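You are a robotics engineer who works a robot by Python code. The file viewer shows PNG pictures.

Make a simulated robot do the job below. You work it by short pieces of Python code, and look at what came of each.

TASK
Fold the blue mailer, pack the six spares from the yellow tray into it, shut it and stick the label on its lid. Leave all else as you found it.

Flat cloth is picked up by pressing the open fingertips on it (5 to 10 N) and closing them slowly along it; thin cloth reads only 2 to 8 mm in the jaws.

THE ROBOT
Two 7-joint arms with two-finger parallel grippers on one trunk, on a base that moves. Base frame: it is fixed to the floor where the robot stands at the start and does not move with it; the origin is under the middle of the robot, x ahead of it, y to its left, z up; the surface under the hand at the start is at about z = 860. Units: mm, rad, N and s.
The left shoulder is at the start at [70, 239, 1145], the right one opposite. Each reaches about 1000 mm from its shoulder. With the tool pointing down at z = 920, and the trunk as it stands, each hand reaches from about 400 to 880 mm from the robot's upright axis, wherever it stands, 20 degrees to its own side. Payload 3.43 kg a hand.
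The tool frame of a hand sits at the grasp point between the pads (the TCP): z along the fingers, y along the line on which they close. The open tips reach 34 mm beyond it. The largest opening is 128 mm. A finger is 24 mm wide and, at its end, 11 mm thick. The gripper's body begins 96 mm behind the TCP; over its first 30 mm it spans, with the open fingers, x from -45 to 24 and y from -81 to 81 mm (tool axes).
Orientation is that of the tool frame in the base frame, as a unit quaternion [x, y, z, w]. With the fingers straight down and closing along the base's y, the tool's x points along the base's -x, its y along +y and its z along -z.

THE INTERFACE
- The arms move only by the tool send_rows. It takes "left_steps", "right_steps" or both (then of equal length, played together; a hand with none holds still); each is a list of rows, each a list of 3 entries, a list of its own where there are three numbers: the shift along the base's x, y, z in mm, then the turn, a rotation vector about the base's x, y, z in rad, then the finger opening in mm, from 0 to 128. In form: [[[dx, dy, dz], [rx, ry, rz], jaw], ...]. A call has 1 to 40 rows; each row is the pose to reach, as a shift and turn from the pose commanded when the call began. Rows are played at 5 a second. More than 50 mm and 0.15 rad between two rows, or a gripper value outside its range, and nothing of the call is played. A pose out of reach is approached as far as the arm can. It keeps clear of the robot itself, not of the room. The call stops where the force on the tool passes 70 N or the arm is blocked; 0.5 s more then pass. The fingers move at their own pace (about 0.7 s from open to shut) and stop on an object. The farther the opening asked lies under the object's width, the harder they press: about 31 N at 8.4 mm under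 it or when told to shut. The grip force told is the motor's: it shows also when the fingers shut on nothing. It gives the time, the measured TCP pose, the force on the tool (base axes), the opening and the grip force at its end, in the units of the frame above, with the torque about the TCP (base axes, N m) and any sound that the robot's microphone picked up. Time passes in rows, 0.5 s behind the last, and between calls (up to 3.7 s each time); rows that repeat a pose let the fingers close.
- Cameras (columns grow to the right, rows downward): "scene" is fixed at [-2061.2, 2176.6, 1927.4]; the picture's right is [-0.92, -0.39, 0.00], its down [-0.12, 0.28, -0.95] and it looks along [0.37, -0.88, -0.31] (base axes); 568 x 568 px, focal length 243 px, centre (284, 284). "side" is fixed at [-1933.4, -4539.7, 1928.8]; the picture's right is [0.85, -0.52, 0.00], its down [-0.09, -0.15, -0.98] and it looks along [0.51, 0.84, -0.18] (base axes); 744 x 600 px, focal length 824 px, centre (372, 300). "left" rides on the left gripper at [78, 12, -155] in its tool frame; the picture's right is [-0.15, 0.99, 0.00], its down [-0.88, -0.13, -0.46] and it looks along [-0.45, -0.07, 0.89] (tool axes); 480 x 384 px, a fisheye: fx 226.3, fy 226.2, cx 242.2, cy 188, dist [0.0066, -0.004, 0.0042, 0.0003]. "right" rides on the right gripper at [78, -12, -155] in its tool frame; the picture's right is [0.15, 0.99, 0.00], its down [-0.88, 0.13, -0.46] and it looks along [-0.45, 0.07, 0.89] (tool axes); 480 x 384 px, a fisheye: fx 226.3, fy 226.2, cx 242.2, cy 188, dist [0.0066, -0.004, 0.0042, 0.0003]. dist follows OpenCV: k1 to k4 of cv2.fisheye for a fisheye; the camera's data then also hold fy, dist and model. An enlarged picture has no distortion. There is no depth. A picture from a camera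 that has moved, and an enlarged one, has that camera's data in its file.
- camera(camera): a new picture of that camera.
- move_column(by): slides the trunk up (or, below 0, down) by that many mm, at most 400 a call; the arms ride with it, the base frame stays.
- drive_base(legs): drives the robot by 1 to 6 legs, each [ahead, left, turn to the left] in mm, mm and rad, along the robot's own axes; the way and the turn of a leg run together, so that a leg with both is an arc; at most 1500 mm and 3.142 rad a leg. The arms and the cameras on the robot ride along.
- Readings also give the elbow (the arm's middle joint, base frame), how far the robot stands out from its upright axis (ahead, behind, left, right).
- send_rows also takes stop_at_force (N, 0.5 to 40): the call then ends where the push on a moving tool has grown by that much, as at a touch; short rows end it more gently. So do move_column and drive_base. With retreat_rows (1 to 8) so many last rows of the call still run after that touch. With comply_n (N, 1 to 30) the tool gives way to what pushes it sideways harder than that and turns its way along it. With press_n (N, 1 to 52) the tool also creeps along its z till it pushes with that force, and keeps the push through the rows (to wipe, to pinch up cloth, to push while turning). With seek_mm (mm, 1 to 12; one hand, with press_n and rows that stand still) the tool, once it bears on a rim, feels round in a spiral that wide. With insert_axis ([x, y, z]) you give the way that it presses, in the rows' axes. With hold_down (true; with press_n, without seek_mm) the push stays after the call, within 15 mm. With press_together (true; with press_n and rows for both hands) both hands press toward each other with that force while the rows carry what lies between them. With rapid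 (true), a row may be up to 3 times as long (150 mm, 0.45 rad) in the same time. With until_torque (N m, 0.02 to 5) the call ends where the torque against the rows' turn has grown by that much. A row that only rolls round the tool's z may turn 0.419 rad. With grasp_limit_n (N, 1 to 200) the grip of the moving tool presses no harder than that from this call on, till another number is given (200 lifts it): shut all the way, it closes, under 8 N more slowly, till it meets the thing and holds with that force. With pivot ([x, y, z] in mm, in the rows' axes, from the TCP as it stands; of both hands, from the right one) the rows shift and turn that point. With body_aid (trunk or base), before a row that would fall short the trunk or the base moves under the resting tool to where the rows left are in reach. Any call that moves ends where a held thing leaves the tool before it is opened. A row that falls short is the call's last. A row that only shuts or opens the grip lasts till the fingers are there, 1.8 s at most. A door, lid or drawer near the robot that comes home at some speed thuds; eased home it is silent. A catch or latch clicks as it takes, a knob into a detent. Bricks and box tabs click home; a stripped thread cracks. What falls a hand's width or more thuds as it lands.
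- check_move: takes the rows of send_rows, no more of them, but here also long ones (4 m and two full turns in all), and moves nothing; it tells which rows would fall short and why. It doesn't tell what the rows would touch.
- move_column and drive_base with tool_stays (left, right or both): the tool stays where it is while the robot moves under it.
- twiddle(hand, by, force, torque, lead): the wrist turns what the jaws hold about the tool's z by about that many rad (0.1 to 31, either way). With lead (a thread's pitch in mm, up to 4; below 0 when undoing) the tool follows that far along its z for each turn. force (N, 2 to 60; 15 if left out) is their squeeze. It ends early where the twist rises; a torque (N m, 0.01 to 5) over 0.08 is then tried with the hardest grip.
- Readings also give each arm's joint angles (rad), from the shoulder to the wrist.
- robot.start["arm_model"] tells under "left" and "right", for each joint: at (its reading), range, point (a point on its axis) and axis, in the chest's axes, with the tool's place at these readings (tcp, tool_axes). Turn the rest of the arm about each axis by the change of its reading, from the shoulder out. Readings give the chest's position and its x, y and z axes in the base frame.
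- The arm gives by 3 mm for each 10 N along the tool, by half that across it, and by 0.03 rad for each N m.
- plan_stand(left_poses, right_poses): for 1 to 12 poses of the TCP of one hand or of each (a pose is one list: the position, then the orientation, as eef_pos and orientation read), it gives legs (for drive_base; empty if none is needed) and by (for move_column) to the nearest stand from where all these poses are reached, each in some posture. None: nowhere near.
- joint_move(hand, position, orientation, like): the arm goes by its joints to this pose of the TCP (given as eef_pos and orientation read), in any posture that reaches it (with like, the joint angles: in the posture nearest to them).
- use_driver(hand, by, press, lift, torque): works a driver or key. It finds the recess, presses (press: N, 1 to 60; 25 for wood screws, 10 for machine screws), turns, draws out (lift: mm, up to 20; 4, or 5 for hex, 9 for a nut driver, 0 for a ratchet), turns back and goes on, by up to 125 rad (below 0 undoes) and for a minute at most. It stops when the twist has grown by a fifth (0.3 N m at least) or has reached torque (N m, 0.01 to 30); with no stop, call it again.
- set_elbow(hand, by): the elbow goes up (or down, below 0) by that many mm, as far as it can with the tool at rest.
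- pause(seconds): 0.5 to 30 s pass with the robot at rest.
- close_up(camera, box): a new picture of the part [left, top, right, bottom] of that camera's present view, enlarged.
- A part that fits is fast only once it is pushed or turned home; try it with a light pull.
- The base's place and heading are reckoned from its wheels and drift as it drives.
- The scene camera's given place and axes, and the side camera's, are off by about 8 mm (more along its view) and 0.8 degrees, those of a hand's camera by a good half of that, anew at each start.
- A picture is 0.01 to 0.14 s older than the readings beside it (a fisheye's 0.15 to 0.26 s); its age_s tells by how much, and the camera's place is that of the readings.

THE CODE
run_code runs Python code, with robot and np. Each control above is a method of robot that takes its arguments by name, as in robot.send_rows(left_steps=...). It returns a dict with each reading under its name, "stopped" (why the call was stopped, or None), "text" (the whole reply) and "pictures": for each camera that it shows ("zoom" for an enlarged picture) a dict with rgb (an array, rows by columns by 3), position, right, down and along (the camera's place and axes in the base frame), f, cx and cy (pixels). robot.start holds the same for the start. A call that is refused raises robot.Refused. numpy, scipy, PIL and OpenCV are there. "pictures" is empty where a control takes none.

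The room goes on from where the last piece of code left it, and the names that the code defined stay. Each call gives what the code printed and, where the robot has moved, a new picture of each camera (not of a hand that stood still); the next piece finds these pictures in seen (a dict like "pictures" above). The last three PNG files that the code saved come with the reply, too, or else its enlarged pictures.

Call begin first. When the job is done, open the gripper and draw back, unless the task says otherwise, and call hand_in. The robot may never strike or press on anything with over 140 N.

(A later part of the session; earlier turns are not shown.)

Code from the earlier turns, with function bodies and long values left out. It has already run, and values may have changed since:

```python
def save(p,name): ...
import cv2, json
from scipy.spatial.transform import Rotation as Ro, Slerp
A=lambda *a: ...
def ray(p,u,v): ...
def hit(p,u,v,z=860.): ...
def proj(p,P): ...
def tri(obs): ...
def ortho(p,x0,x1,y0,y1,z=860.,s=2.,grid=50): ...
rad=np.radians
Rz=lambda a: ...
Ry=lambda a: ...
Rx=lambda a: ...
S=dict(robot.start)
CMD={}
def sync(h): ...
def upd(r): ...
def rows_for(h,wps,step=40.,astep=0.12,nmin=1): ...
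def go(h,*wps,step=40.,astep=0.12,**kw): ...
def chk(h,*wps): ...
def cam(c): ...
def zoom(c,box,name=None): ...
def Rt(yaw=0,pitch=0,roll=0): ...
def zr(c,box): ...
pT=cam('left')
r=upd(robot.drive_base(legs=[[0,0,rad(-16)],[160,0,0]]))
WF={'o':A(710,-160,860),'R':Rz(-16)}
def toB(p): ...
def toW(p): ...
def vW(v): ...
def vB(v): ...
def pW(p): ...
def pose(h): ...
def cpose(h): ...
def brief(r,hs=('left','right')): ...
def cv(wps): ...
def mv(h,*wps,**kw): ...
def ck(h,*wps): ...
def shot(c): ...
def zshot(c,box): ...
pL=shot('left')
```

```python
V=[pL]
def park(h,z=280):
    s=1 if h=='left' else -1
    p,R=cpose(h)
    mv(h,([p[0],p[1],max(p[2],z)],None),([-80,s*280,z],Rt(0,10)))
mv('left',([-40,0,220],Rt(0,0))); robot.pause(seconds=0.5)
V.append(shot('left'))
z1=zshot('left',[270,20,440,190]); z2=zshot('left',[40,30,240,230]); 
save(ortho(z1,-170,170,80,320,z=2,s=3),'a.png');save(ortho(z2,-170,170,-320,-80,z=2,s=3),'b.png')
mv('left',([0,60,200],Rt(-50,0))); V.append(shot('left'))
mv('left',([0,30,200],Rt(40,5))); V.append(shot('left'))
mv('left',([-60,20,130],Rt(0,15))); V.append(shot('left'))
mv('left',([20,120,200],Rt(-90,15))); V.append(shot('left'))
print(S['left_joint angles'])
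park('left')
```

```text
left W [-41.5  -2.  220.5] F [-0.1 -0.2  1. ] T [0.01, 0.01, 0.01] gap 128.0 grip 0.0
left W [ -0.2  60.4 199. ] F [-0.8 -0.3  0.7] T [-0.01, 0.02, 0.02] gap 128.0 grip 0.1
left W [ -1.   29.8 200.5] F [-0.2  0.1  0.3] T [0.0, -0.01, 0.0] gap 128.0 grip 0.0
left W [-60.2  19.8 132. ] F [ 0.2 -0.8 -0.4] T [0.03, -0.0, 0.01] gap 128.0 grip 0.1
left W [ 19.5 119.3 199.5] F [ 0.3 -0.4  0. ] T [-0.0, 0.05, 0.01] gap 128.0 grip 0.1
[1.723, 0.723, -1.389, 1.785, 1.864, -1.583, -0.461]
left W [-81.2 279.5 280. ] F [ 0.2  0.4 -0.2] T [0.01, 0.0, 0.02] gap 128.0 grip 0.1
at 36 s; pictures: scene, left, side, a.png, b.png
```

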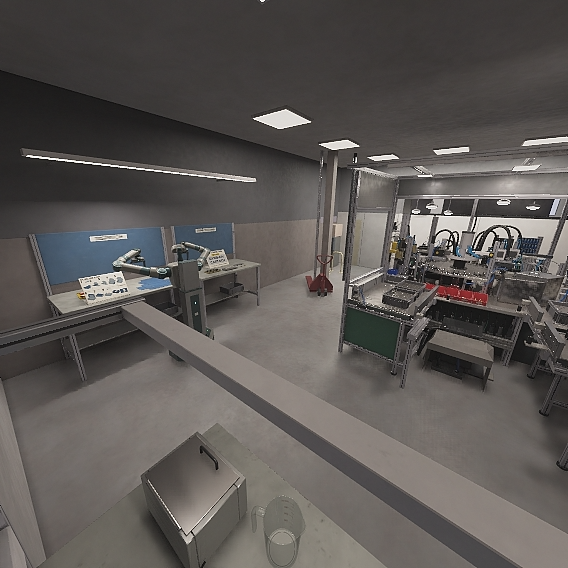

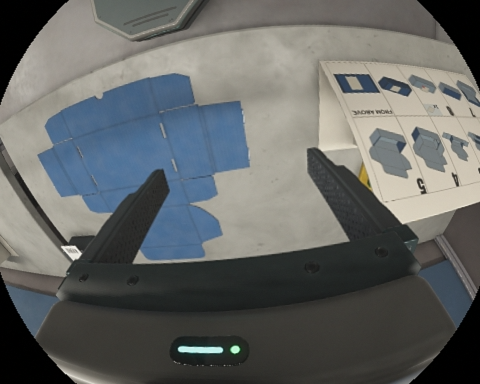

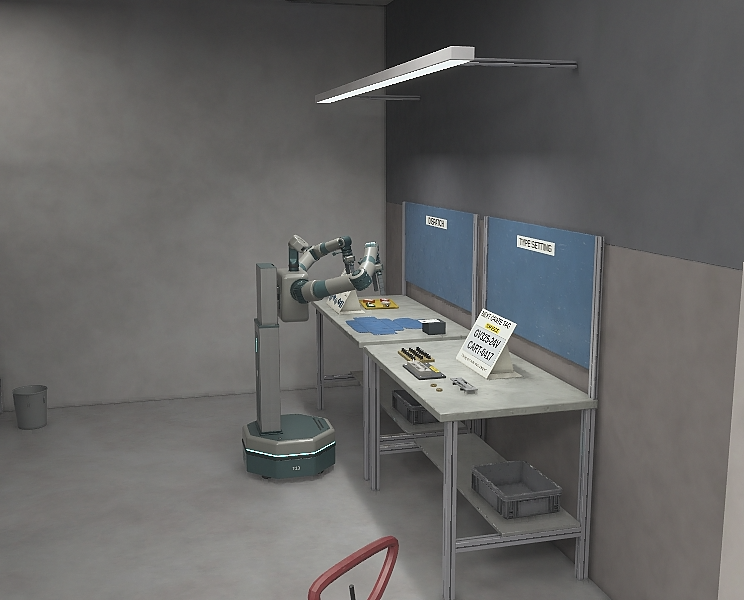

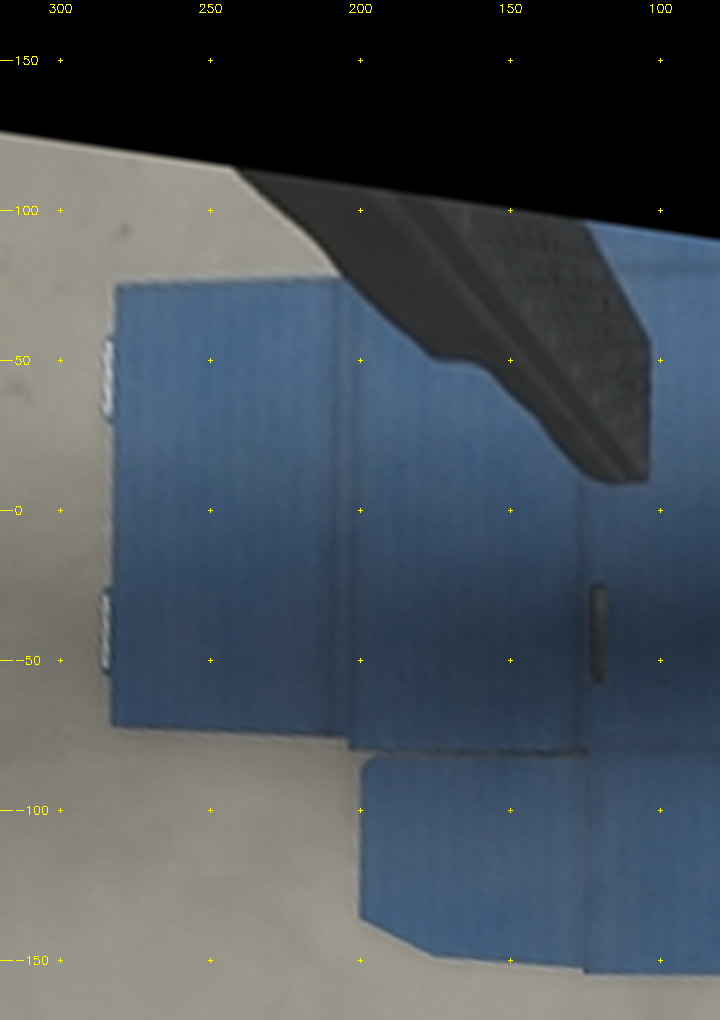

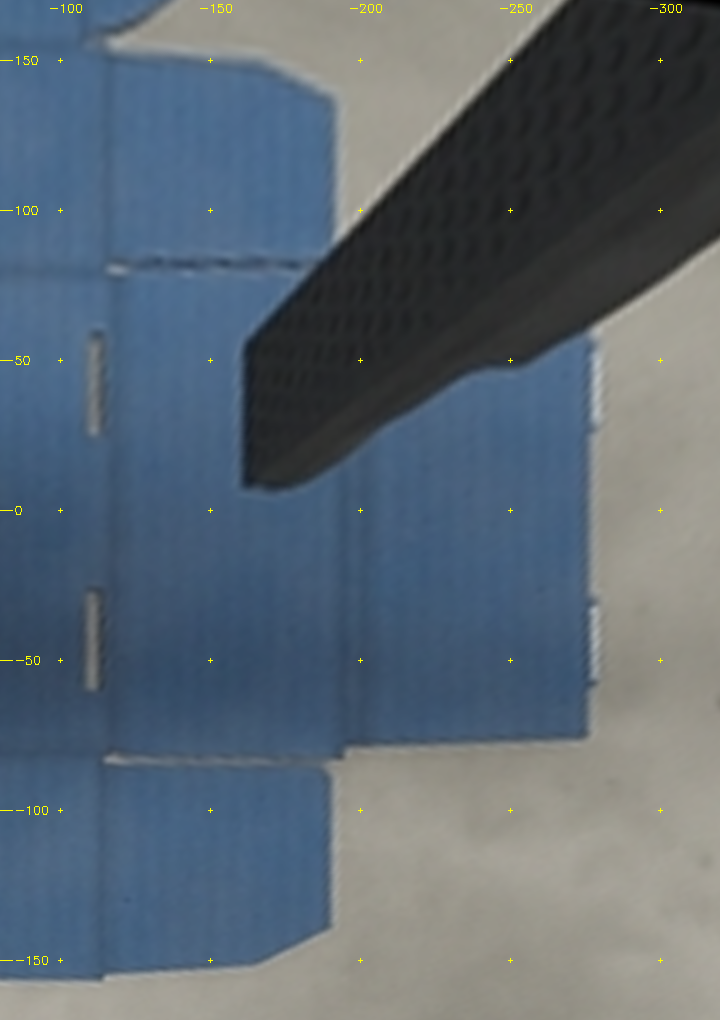

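```python
for P,R in [([40,0,300],Rt(0,10)),([-40,0,220],Rt(0,0)),([0,-60,200],Rt(50,0)),([0,-30,200],Rt(-40,5)),([-60,-20,130],Rt(0,15)),([20,-120,200],Rt(90,15))]:
    mv('right',(P,R)); V.append(shot('right')); print(S['right_joint angles'])
park('right')
ims=[ortho(p,-170,170,-300,300,z=2,s=0.7) for p in V]
save(np.vstack([np.hstack(ims[i:i+3]) for i in range(0,12,3)]),'a.png')
```

```text
right W [ 40.8   0.3 302.4] F [-1.  -0.3  0.2] T [-0.01, -0.01, -0.03] gap 128.0 grip 0.1
[2.021, 0.154, -1.529, 1.433, -1.316, 1.686, -1.841]
right W [-38.6  -0.1 222.2] F [ 0.3 -0.2  0.8] T [0.0, -0.01, 0.0] gap 128.0 grip 0.1
[1.922, 0.197, -1.543, 1.679, -1.222, 1.625, -1.646]
right W [  0.2 -60.7 200.8] F [-0.2  0.5  0.3] T [-0.01, 0.01, 0.01] gap 128.0 grip 0.0
[1.808, 0.316, -1.482, 1.686, -1.328, 1.705, -2.62]
right W [ -0.1 -29.5 200.8] F [0.5 1.3 0.3] T [0.01, -0.02, 0.0] gap 128.0 grip 0.0
[1.934, 0.229, -1.637, 1.665, -1.297, 1.602, -1.023]
right W [-62.1 -20.5 132.1] F [-0.   0.4 -0.1] T [0.01, -0.01, 0.01] gap 128.0 grip 0.0
[1.878, 0.248, -1.677, 2.049, -1.585, 1.468, -1.339]
right W [   2.1 -100.7  186.2] F [ 0.1 -0.1  0. ] T [0.02, -0.0, 0.0] gap 128.0 grip 0.0
  >> right hand out of reach, approached as far as the arm can: row 12 (row 12: joint 7 at its end (1 is at the shoulder); short by 8.0 mm and 0.105 rad)
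[1.59, 0.511, -1.225, 1.876, -1.482, 1.644, -3.007]
right W [ -78.4 -282.5  280.5] F [ 0.3 -0.6  0. ] T [0.01, -0.02, 0.0] gap 128.0 grip 0.1
at 56 s; pictures: scene, right, side, a.png
```

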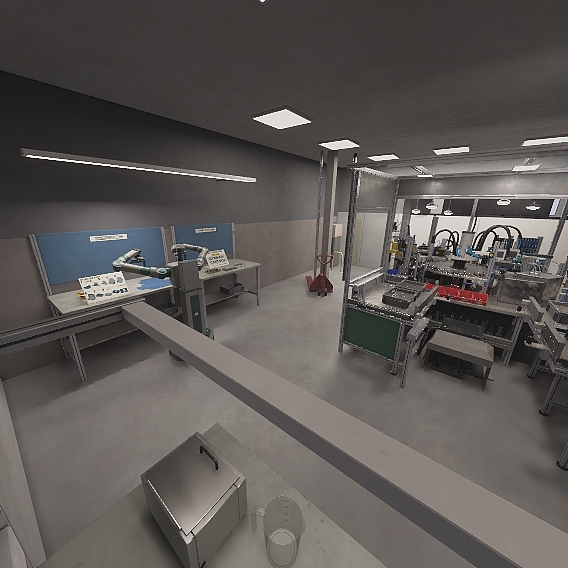

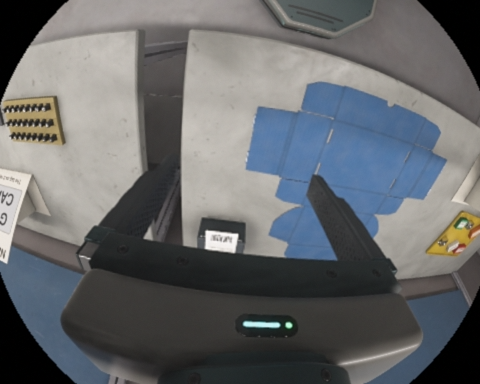

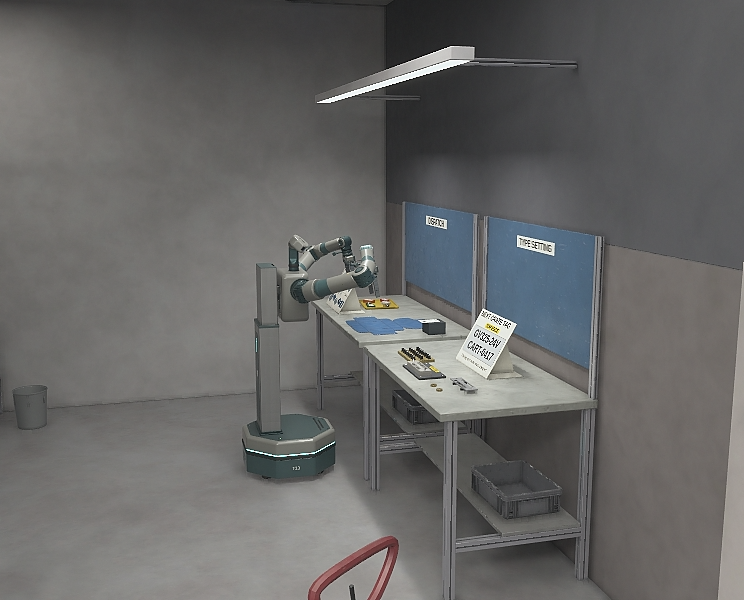

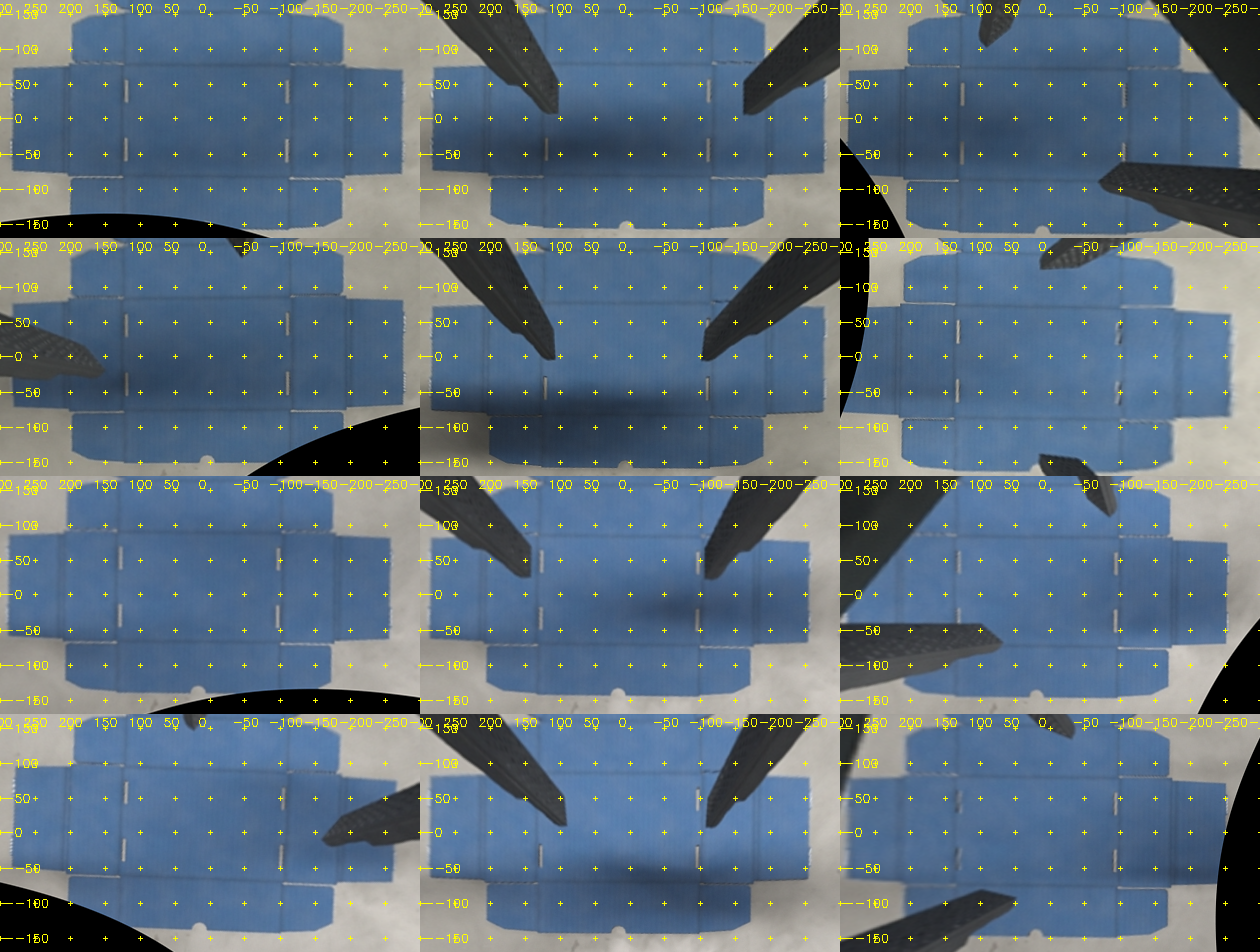

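```python
from scipy.optimize import least_squares
CAL={'left':np.zeros(6),'right':np.zeros(6)}
def corr(p,c=None):
    if p['name'] not in CAL: return p
    c=CAL[p['name']] if c is None else c
    t,R=p['tcp']; q=dict(p)
    q['position']=A(p['position'])+R.apply(c[:3])
    dR=Ro.from_rotvec(R.apply(c[3:]/1000.))
    for k in ('right','down','along'): q[k]=dR.apply(A(p[k]))
    return q
def blue(im):
    f=im.astype(np.float32)+4; return (f[...,2]-f[...,0])/(f[...,2]+f[...,0])
feat=[(41,120),(-42,120),(41,-110),(-42,-110),(74,281),(-72,282),(71,-274),(-76,-273),(-153,5),(155,117),(155,-110),(-82,200),(-84,-190),(80,200),(78,-191),(-143,190),(-146,-180),(142,187),(142,-180),(305,110),(305,-107),(279,-173),(372,98),(372,-95)]
s=2.;X0,X1,Y0,Y1=-220,430,-340,340
def match_all(VV,zz=2):
    O=[ortho(p,X0,X1,Y0,Y1,z=zz,s=s,grid=0) for p in VV]
    Bm=[blue(o) for o in O]; obs=[]
    for j,(x,y) in enumerate(feat):
        ref=1 if x<-100 else 0
        r=int((X1-x)*s);c=int((Y1-y)*s);w=44
        T=Bm[ref][r-w:r+w,c-w:c+w]
        for i in range(len(VV)):
            m=44; r0=max(r-w-m,0);c0=max(c-w-m,0)
            Sx=Bm[i][r0:r+w+m,c0:c+w+m]
            M=cv2.matchTemplate(cv2.GaussianBlur(Sx,(0,0),1.5),cv2.GaussianBlur(T,(0,0),1.5),cv2.TM_CCOEFF_NORMED)
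            a,b=np.unravel_index(M.argmax(),M.shape)
            rr,cc=r0+a+w,c0+b+w
            if M.max()>0.8 and O[i][rr-w:rr+w,cc-w:cc+w].max(2).min()>25:
                uv=proj(VV[i],[X1-rr/s,Y1-cc/s,zz])[0]; obs.append((i,j,uv[0],uv[1]))
    return obs
obs=match_all(V); print(len(obs),np.bincount([o[0] for o in obs]))
def resid(x,obs):
    cl={'left':x[:6],'right':x[6:12]}; z=x[12]; Pf=x[13:].reshape(-1,2)
    Q=[corr(p,cl[p['name']]) for p in V]
    r=[proj(Q[i],[*Pf[j],z])[0]-(u,v) for i,j,u,v in obs]
    return np.concatenate([np.ravel(r),x[:3]/8,x[3:6]/16,x[6:9]/8,x[9:12]/16,(Pf-A(feat)).ravel()/500])
x0=np.concatenate([np.zeros(12),[2],np.ravel(feat)])
sol=least_squares(resid,x0,args=(obs,),loss='soft_l1',f_scale=0.5)
x=sol.x; print(x[:6],x[6:12],x[12]); rr=resid(x,obs)[:2*len(obs)].reshape(-1,2); print('med px',np.median(np.linalg.norm(rr,axis=1)))
for i in range(12): print(i,np.round(np.median(rr[[o[0]==i for o in obs]],0),2).tolist(),end='; ')
print(np.hstack([A(feat),x[13:].reshape(-1,2)]))
```

```text
222 [22 16 18 19 16 20 22 14 16 21 17 21]
[ -0.2   3.4   3.  -10.2  -6.6 -10.3] [ 11.5  -6.6  -9.   -5.   -3.7 -15.9] -0.5238473680510336
med px 0.6751450733793569
0 [-0.11, 0.01]; 1 [0.23, -0.18]; 2 [-0.14, 0.15]; 3 [-0.26, 0.07]; 4 [0.33, 0.17]; 5 [-0.08, -0.09]; 6 [0.13, -0.14]; 7 [-0.4, 0.33]; 8 [0.27, 0.02]; 9 [0.64, -1.04]; 10 [-0.29, 0.14]; 11 [-0.04, 0.07]; [[  41.   120.    43.5  128.8]
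 [ -42.   120.   -40.1  127.9]
 [  41.  -110.    45.9 -102.2]
 [ -42.  -110.   -37.1 -102.9]
 [  74.   281.    75.   292.7]
 [ -72.   282.   -73.2  291.7]
 [  71.  -274.    77.7 -264.6]
 [ -76.  -273.   -70.  -265.3]
 [-153.     5.  -151.3   12.2]
 [ 155.   117.   158.9  127.9]
 [ 155.  -110.   160.4 -101.4]
 [ -82.   200.   -81.5  208.1]
 [ -84.  -190.   -78.6 -183. ]
 [  80.   200.    82.7  209.7]
 [  78.  -191.    83.7 -182.3]
 [-143.   190.  -143.9  197.7]
 [-146.  -180.  -141.6 -171.1]
 [ 142.   187.   145.6  196.8]
 [ 142.  -180.   148.4 -170.2]
 [ 305.   110.   311.1  122. ]
 [ 305.  -107.   311.2  -98.3]
 [ 279.  -173.   285.1 -162.2]
 [ 372.    98.   377.9  110.8]
 [ 372.   -95.   377.5  -84.2]]
at 56 s; pictures: none, as the robot has not moved
```

```python
CAL['left']=x[:6].copy();CAL['right']=x[6:12].copy()
def draw(p,pts,col=(255,0,0),im=None,r=2):
    im=np.ascontiguousarray(p['rgb'].copy()) if im is None else im
    for u,v in proj(p,pts):
        if abs(u)<5000 and abs(v)<5000: cv2.circle(im,(int(round(u)),int(round(v))),r,col,-1)
    return im
rowsim=[];ZT={}
for h,bx in (('left',[[135,150,195,210],[290,130,350,190]]),('right',[[140,135,200,195],[290,155,350,215]])):
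    t,R=pose(h); ims=[]
    pts=[t+R.apply([a,b,34]) for a in (-12,12) for b in (-64,64,-75,75)]
    for k,b in enumerate(bx):
        z=zshot(h,b); ZT[h,k]=z
        im=draw(z,pts,(255,0,0)); im=draw(corr(z),pts,(0,255,0),im); ims.append((np.clip((im/255.)**0.6*255,0,255)).astype(np.uint8))
    rowsim.append(np.hstack(ims))
save(np.vstack(rowsim),'a.png')
```

```text
at 56 s; pictures: a.png
```

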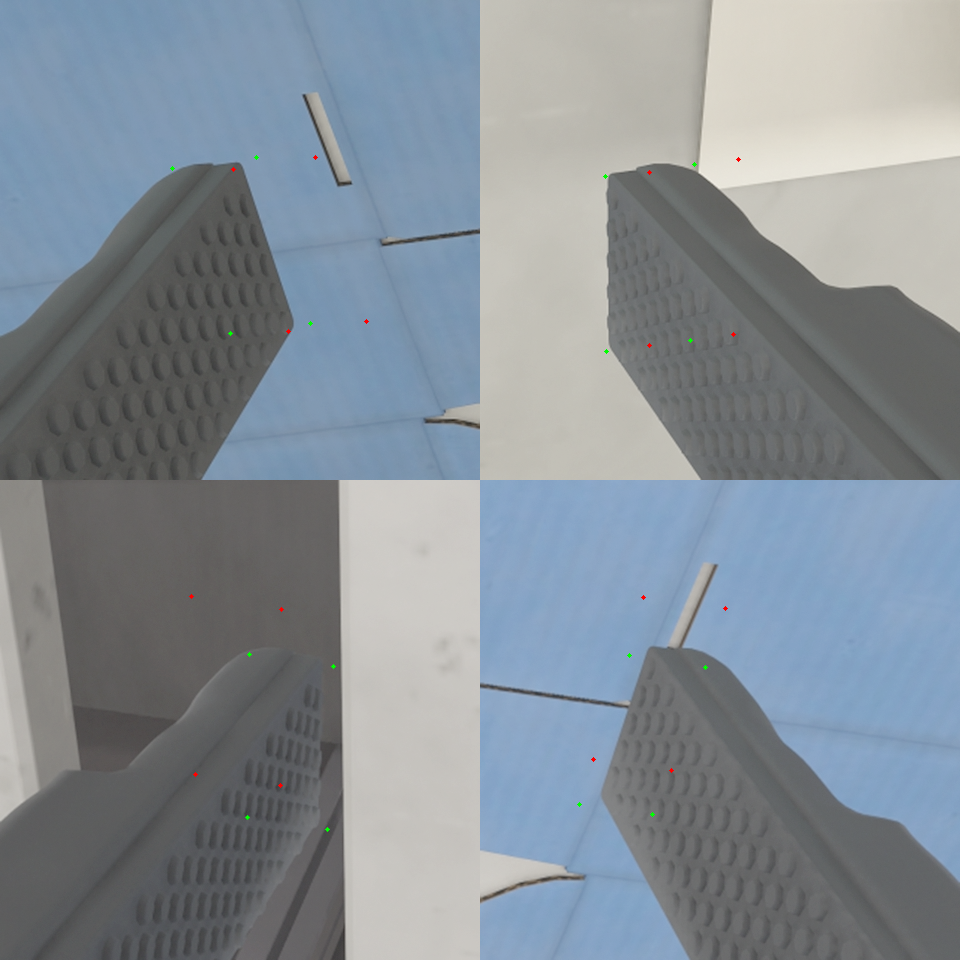

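```python
tipobs=[(('left',0),1,-1,241,163),(('left',0),-1,-1,293,322),(('left',1),1,1,129,174),(('left',1),-1,1,129,345),(('right',0),1,-1,326,178),(('right',0),-1,-1,319,335),(('right',1),1,1,170,167),(('right',1),-1,1,123,317)]
def resid2(x,obs):
    r=resid(x[:-3],obs); w,g,tz=x[-3:]; e=[]
    for k,sx,sy,u,v in tipobs:
        p=ZT[k]; t,R=p['tcp']; q=corr(p,x[:6] if k[0]=='left' else x[6:12])
        e+=list((proj(q,t+R.apply([sx*w,sy*g,tz]))[0]-(u,v))/3)
    return np.concatenate([r,e,[(w-12)/1,(g-64)/0.5,(tz-34)/0.5]])
sol=least_squares(resid2,np.concatenate([x,[12,64,34]]),args=(obs,),loss='soft_l1',f_scale=0.5)
x2=sol.x;print(x2[:6],x2[6:12],x2[12],x2[-3:]); rr=resid2(x2,obs); print(np.median(np.linalg.norm(rr[:2*len(obs)].reshape(-1,2),axis=1)),rr[-19:]); print(x2[13:-3].reshape(-1,2)[:9])
CAL['left']=x2[:6].copy();CAL['right']=x2[6:12].copy()
_shot,_zshot=shot,zshot
def shot(c): return corr(_shot(c))
def zshot(c,b): return corr(_zshot(c,b))
mv('left',([60,40,200],Rt(0,0),0))
mv('right',([-110,-150,200],Rt(45,60)))
p=shot('right'); t,R=pose('left'); u,v=proj(p,t+R.apply([0,0,-30]))[0]; print(u,v)
z=zshot('right',[u-70,v-70,u+70,v+70]); save((np.clip((z['rgb']/255.)**0.6*255,0,255)).astype(np.uint8)[::-1,::-1],'a.png')
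```

```text
[-0.7  4.8  3.2 -7.8 -6.5 -8.4] [  8.9  -7.5  -8.8  -7.6   0.8 -14.6] 0.052913906116589166 [11.7 65.3 34. ]
0.72040084524653 [-0.5 -1.1  0.1 -0.2  0.4  0.2  0.5  0.2 -0.   0.   0.5  1.  -1.4  0.6 -2.1 -0.6 -0.3  2.7 -0.1]
[[  43.9  128.7]
 [ -39.5  127.9]
 [  46.  -101.8]
 [ -36.8 -102.4]
 [  75.5  292. ]
 [ -72.2  291.3]
 [  77.4 -263.7]
 [ -70.  -264.5]
 [-150.4   12.5]]
left W [ 61.7  39.8 197. ] F [ 0.  -0.5  0. ] T [0.0, 0.0, 0.02] gap 0.2 grip 24.0
right W [ -94.6 -207.5  235.1] F [-0.5  0.3 -0.4] T [0.05, 0.04, 0.02] gap 128.0 grip 0.1
  >> right hand out of reach, approached as far as the arm can: row 6 (row 6: joint 4 at its end (1 is at the shoulder); short by 7.0 mm and 0.052 rad)
308.2679484708369 241.3250670936631
at 60 s; pictures: scene, right, left, side, a.png
```

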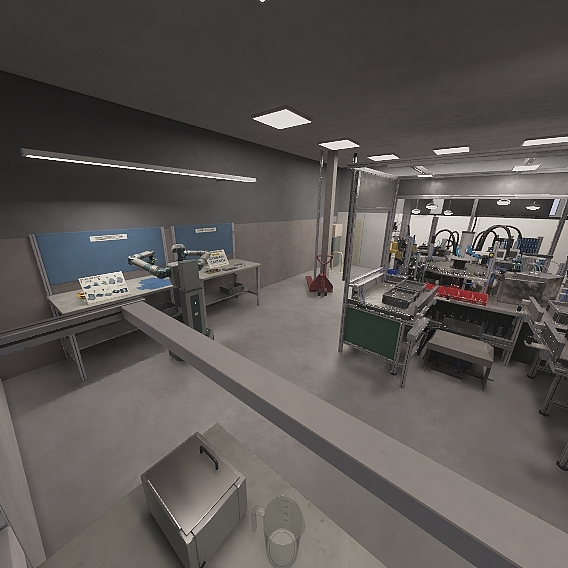

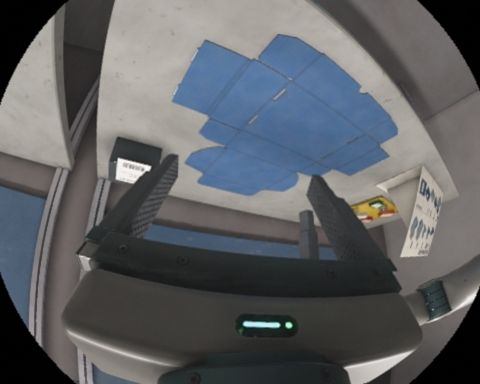

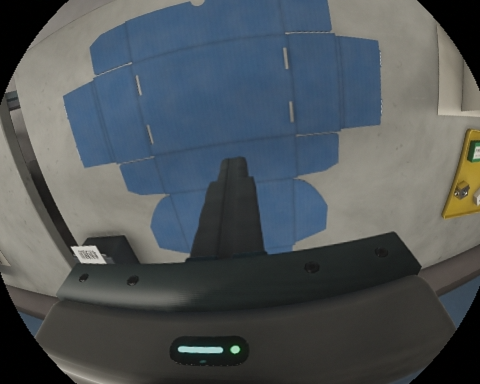

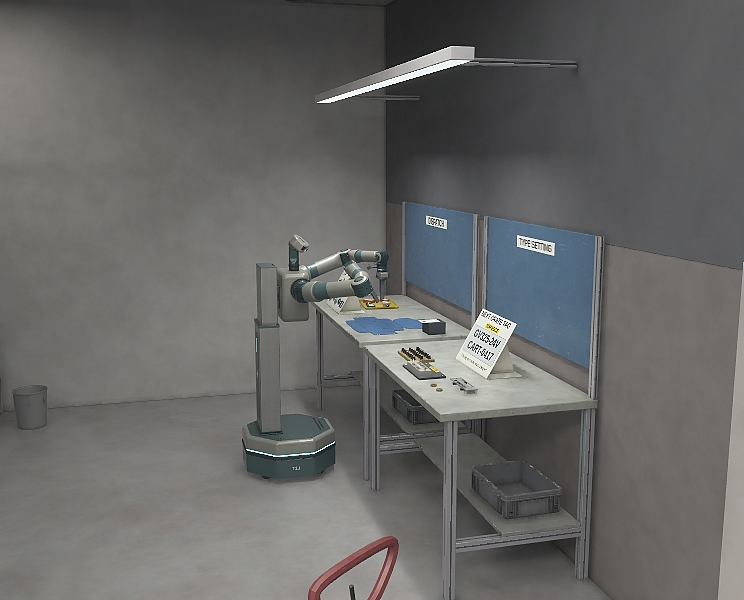

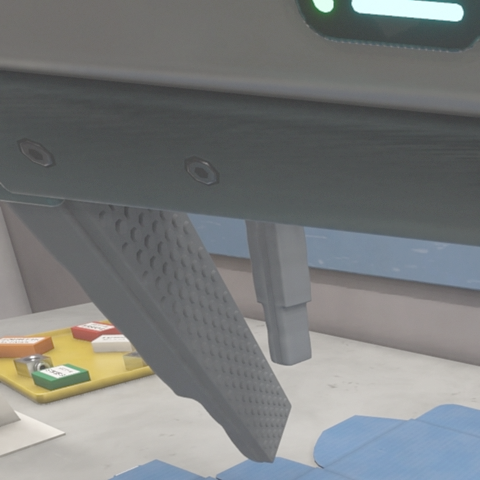

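```python
z=zshot('left',[170,140,300,270]); t,R=pose('left')
def planeview(p,o,eu,ev,u0,u1,v0,v1,s=4,grid=10,gamma=1.):
    us=np.arange(u0,u1,1/s); vs=np.arange(v1,v0,-1/s); Vv,U=np.meshgrid(vs,us,indexing='ij')
    P=A(o)+U.reshape(-1,1)*A(eu)+Vv.reshape(-1,1)*A(ev)
    uv=proj(p,P).astype(np.float32)
    im=cv2.remap(p['rgb'],uv[:,0].reshape(U.shape),uv[:,1].reshape(U.shape),cv2.INTER_CUBIC)
    im=np.ascontiguousarray(((im/255.)**gamma*255).astype(np.uint8))
    if grid:
      for a in range(int(np.ceil(u0/grid))*grid,int(u1),grid):
        c=int((a-u0)*s); cv2.putText(im,str(a),(c-10,10),0,0.33,(255,255,0),1)
        for b in range(int(np.ceil(v0/grid))*grid,int(v1),grid):
            cv2.drawMarker(im,(c,int((v1-b)*s)),(255,255,0),cv2.MARKER_CROSS,3,1)
      for b in range(int(np.ceil(v0/grid))*grid,int(v1),grid): cv2.putText(im,str(b),(0,int((v1-b)*s)+4),0,0.33,(255,255,0),1)
    return im
save(planeview(z,t+R.apply([12,0,0]),R.apply([0,1,0]),R.apply([0,0,1]),-50,50,-100,45,s=5,gamma=0.5),'a.png')
park('right')
mv('left',([0,40,50],Rt(0,0),0))
r=mv('left',([0,40,28],None),step=2,stop_at_force=3); r=upd(robot.pause(seconds=1)); brief(r,['left']); print(pose('left')[1].apply([0,0,1])*100)
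mv('left',([0,40,60],None),([-150,260,60],None),([-150,260,45],None))
r=mv('left',([-150,260,26],None),step=2,stop_at_force=3); r=upd(robot.pause(seconds=1)); brief(r,['left'])
mv('left',([-150,260,60],None))
```

```text
right W [ -80.8 -278.9  282.5] F [ 0.7 -0.1 -0.9] T [0.01, 0.01, -0.04] gap 128.0 grip 0.2
left W [ 0.4 41.2 49.9] F [-0.4  0.6  0. ] T [-0.01, -0.01, 0.02] gap 0.2 grip 24.4
left W [-0.3 40.4 36.3] F [0.2 0.5 0.1] T [0.01, -0.01, 0.02] gap 0.2 grip 24.3
STOPPED stopped in row 10 (left hand): the force on the tool changed by as much as was asked; the commanded pose now lies on the row's line, as far along as the tool got
left W [-0.5 40.2 36.3] F [ 0.6 -1.   1.6] T [0.0, 0.03, 0.01] gap 0.2 grip 24.0
[   0.4    0.1 -100. ]
left W [-150.2  258.4   43.1] F [-0.8 -0.4 -0.1] T [-0.04, 0.02, 0.0] gap 0.2 grip 24.0
left W [-148.7  259.7   34.3] F [-0.2  0.8 -0.3] T [0.01, 0.04, 0.0] gap 0.2 grip 24.2
STOPPED stopped in row 8 (left hand): the force on the tool changed by as much as was asked; the commanded pose now lies on the row's line, as far along as the tool got
left W [-149.3  259.9   34.4] F [-0.8  0.3 -0.4] T [0.0, 0.03, -0.03] gap 0.2 grip 24.0
left W [-152.1  261.1   59. ] F [-0.2 -0.8  0.2] T [-0.02, 0.0, 0.0] gap 0.2 grip 24.3
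at 74 s; pictures: scene, right, left, side, a.png
```

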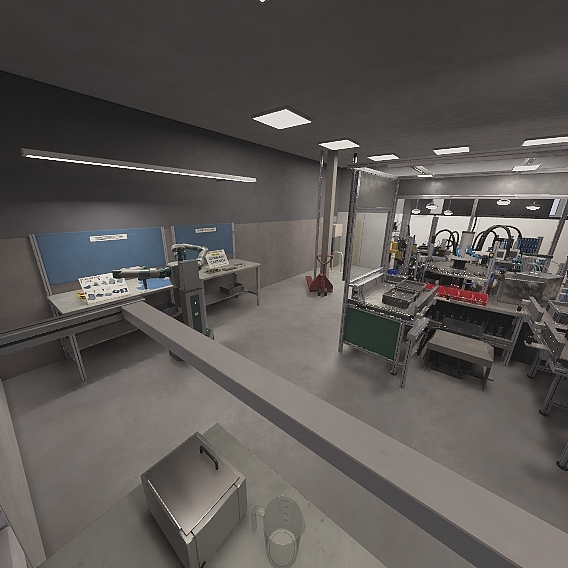

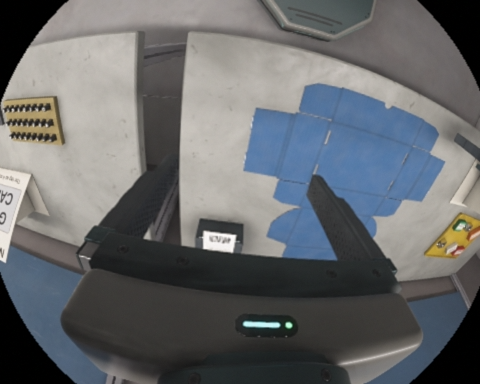

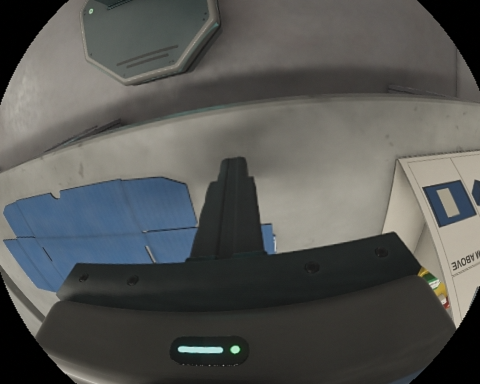

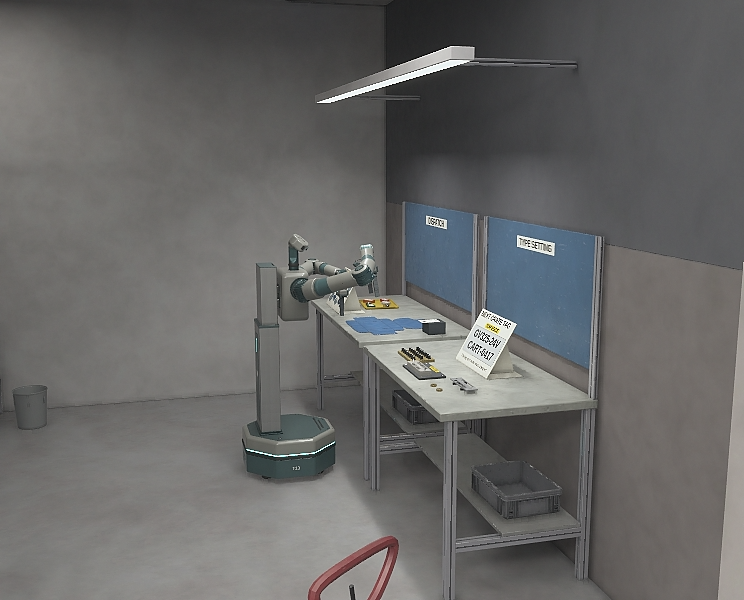

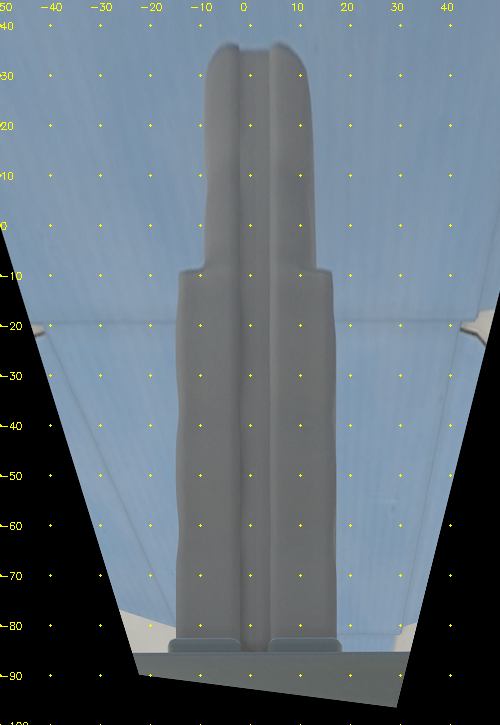

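```python
def look(c,P,half=40,name=None,gamma=1.,flip=True):
    p=shot(c); u,v=proj(p,P)[0]
    H,Wd=p['rgb'].shape[:2]
    u=min(max(u,half),Wd-half); v=min(max(v,half),H-half)
    z=zshot(c,[u-half,v-half,u+half,v+half])
    if name: save(vis(z,gamma,flip and c in('left','right')),name)
    return z
def vis(z,gamma=1.,flip=True):
    im=((z['rgb']/255.)**gamma*255).astype(np.uint8)
    return np.ascontiguousarray(im[::-1,::-1] if flip else im)
mv('left',([-170,260,70],Rt(-30,20),128))
ims=[vis(look('left',P,25)) for P in ([-150,190,0],[-75,290,0],[-155,20,0],[40,292,0],[-80,208,0],[-40,128,0])]
save(np.vstack([np.hstack(ims[:3]),np.hstack(ims[3:])]),'a.png')
```

```text
left W [-158.9  260.4   64.8] F [-0.9 -0.1 -0.3] T [0.01, 0.02, 0.03] gap 127.9 grip 0.0
  >> left hand out of reach, approached as far as the arm can: row 4 (row 4: joint 4 at its end (1 is at the shoulder); short by 6.0 mm and 0.105 rad)
at 76 s; pictures: scene, left, side, a.png
```

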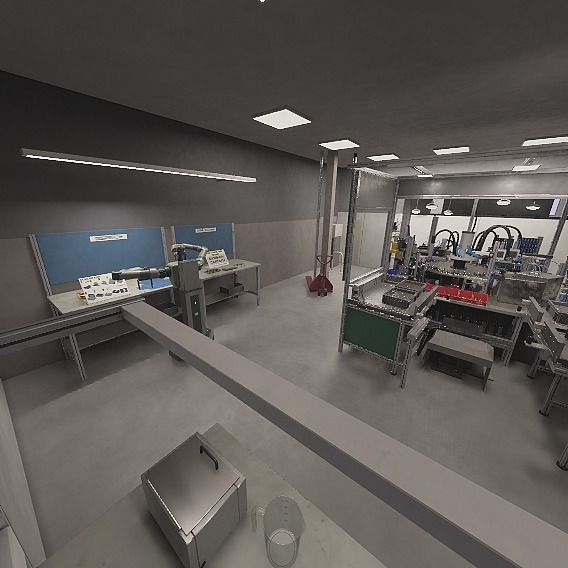

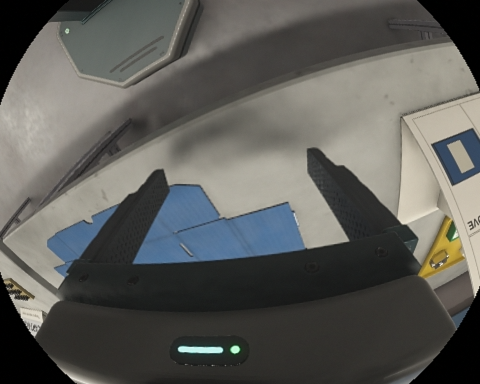

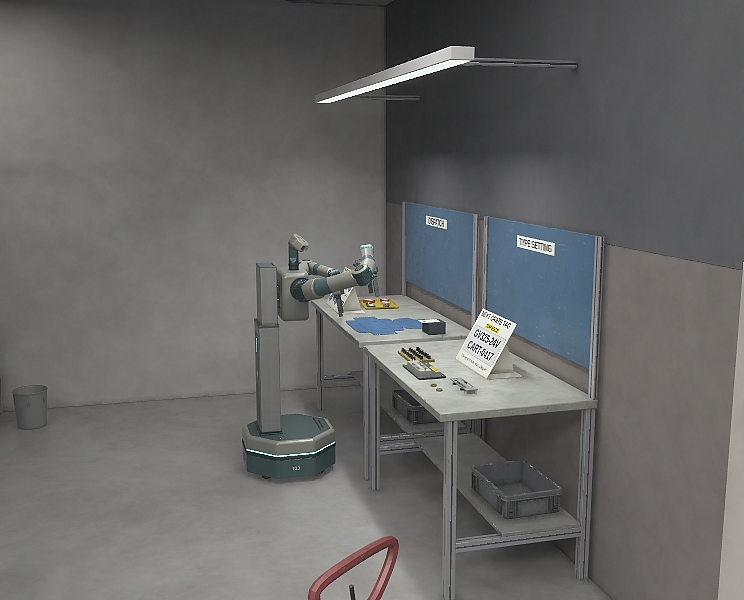

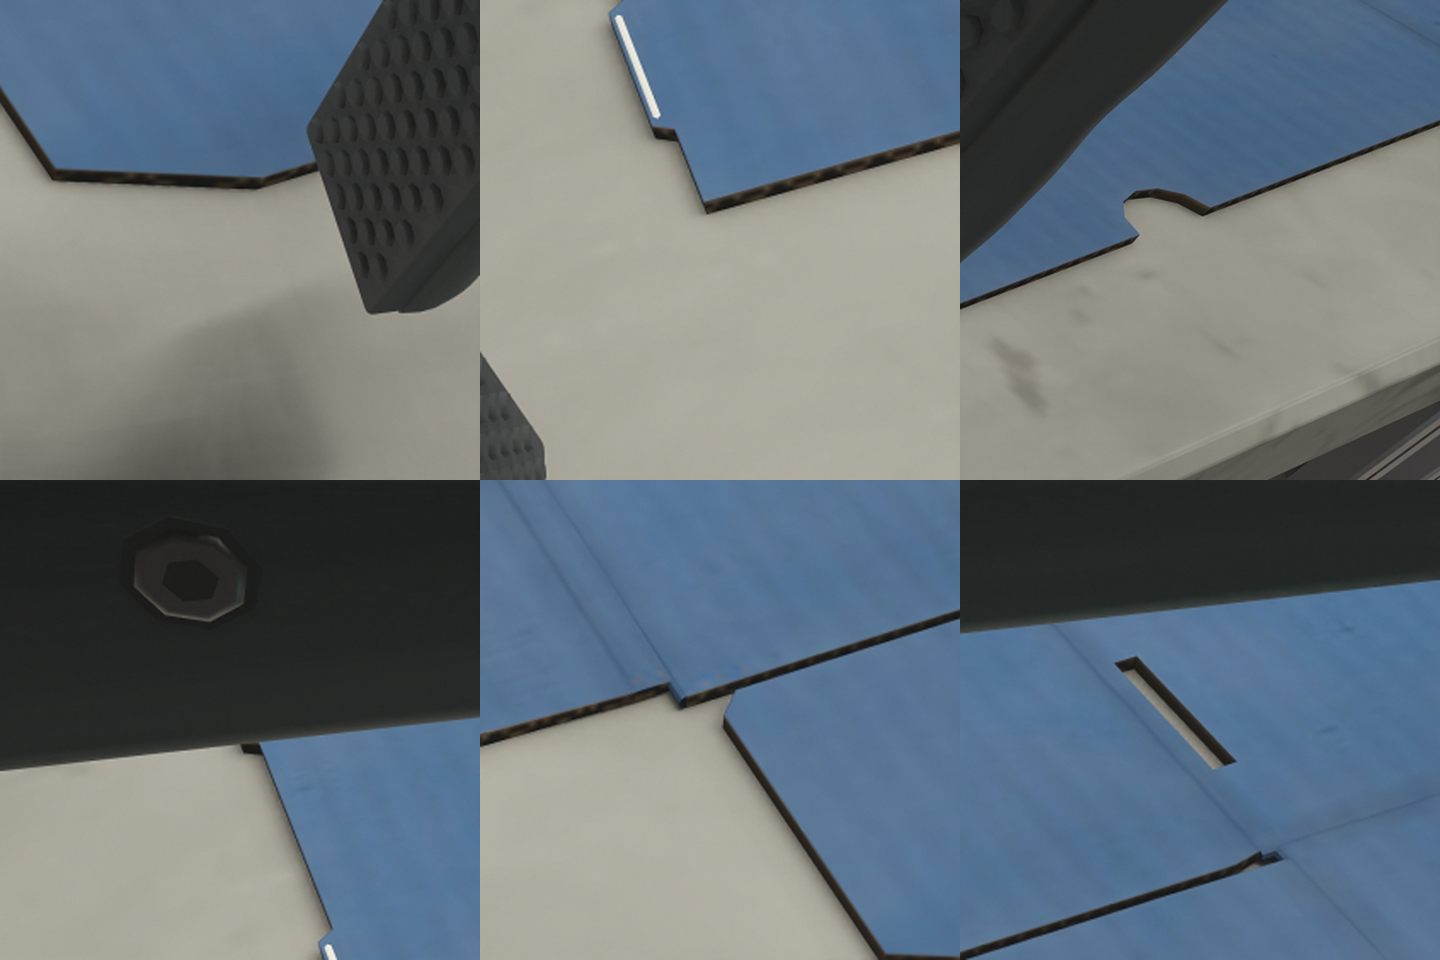

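```python
WF={'o':toB([3.4,13.1,0]),'R':Rz(-15.45)}
mv('left',([-100,240,200],Rt(0,0),128))
r=upd(robot.move_column(by=150)); sync('left'); sync('right'); brief(r)
mv('left',([110,60,230],Rt(0,0)))
z1=look('left',[20,190,0],95); z2=look('left',[260,70,0],75)
mv('left',([0,100,200],Rt(0,0)))
z3=look('left',[-60,170,0],100)
save(ortho(z1,-30,190,80,300,z=2.5,s=4,grid=10),'a.png'); save(ortho(z2,140,400,-30,200,z=2.5,s=3.5,grid=20),'b.png'); save(ortho(z3,-170,30,60,300,z=2.5,s=4,grid=10),'c.png')
```

```text
left W [-87.9 239.1 195.8] F [-0.4 -0.4  0.2] T [0.01, 0.05, -0.01] gap 127.9 grip 0.1
left W [-87.4 238.9 345.3] F [-0.1 -1.2  0.6] T [0.01, -0.03, -0.03] gap 127.9 grip 0.0
right W [ -86.  -292.2  430.6] F [ 0.1 -0.5  0.3] T [-0.01, -0.01, -0.01] gap 128.0 grip 0.0
left W [112.2  61.4 229.3] F [0.2 0.5 0.2] T [-0.01, -0.01, 0.0] gap 127.9 grip 0.0
left W [  1.5 100.3 200.8] F [ 0.5  0.4 -0.5] T [0.0, 0.02, -0.01] gap 127.9 grip 0.1
at 84 s; pictures: scene, right, left, side, a.png, b.png, c.png
```

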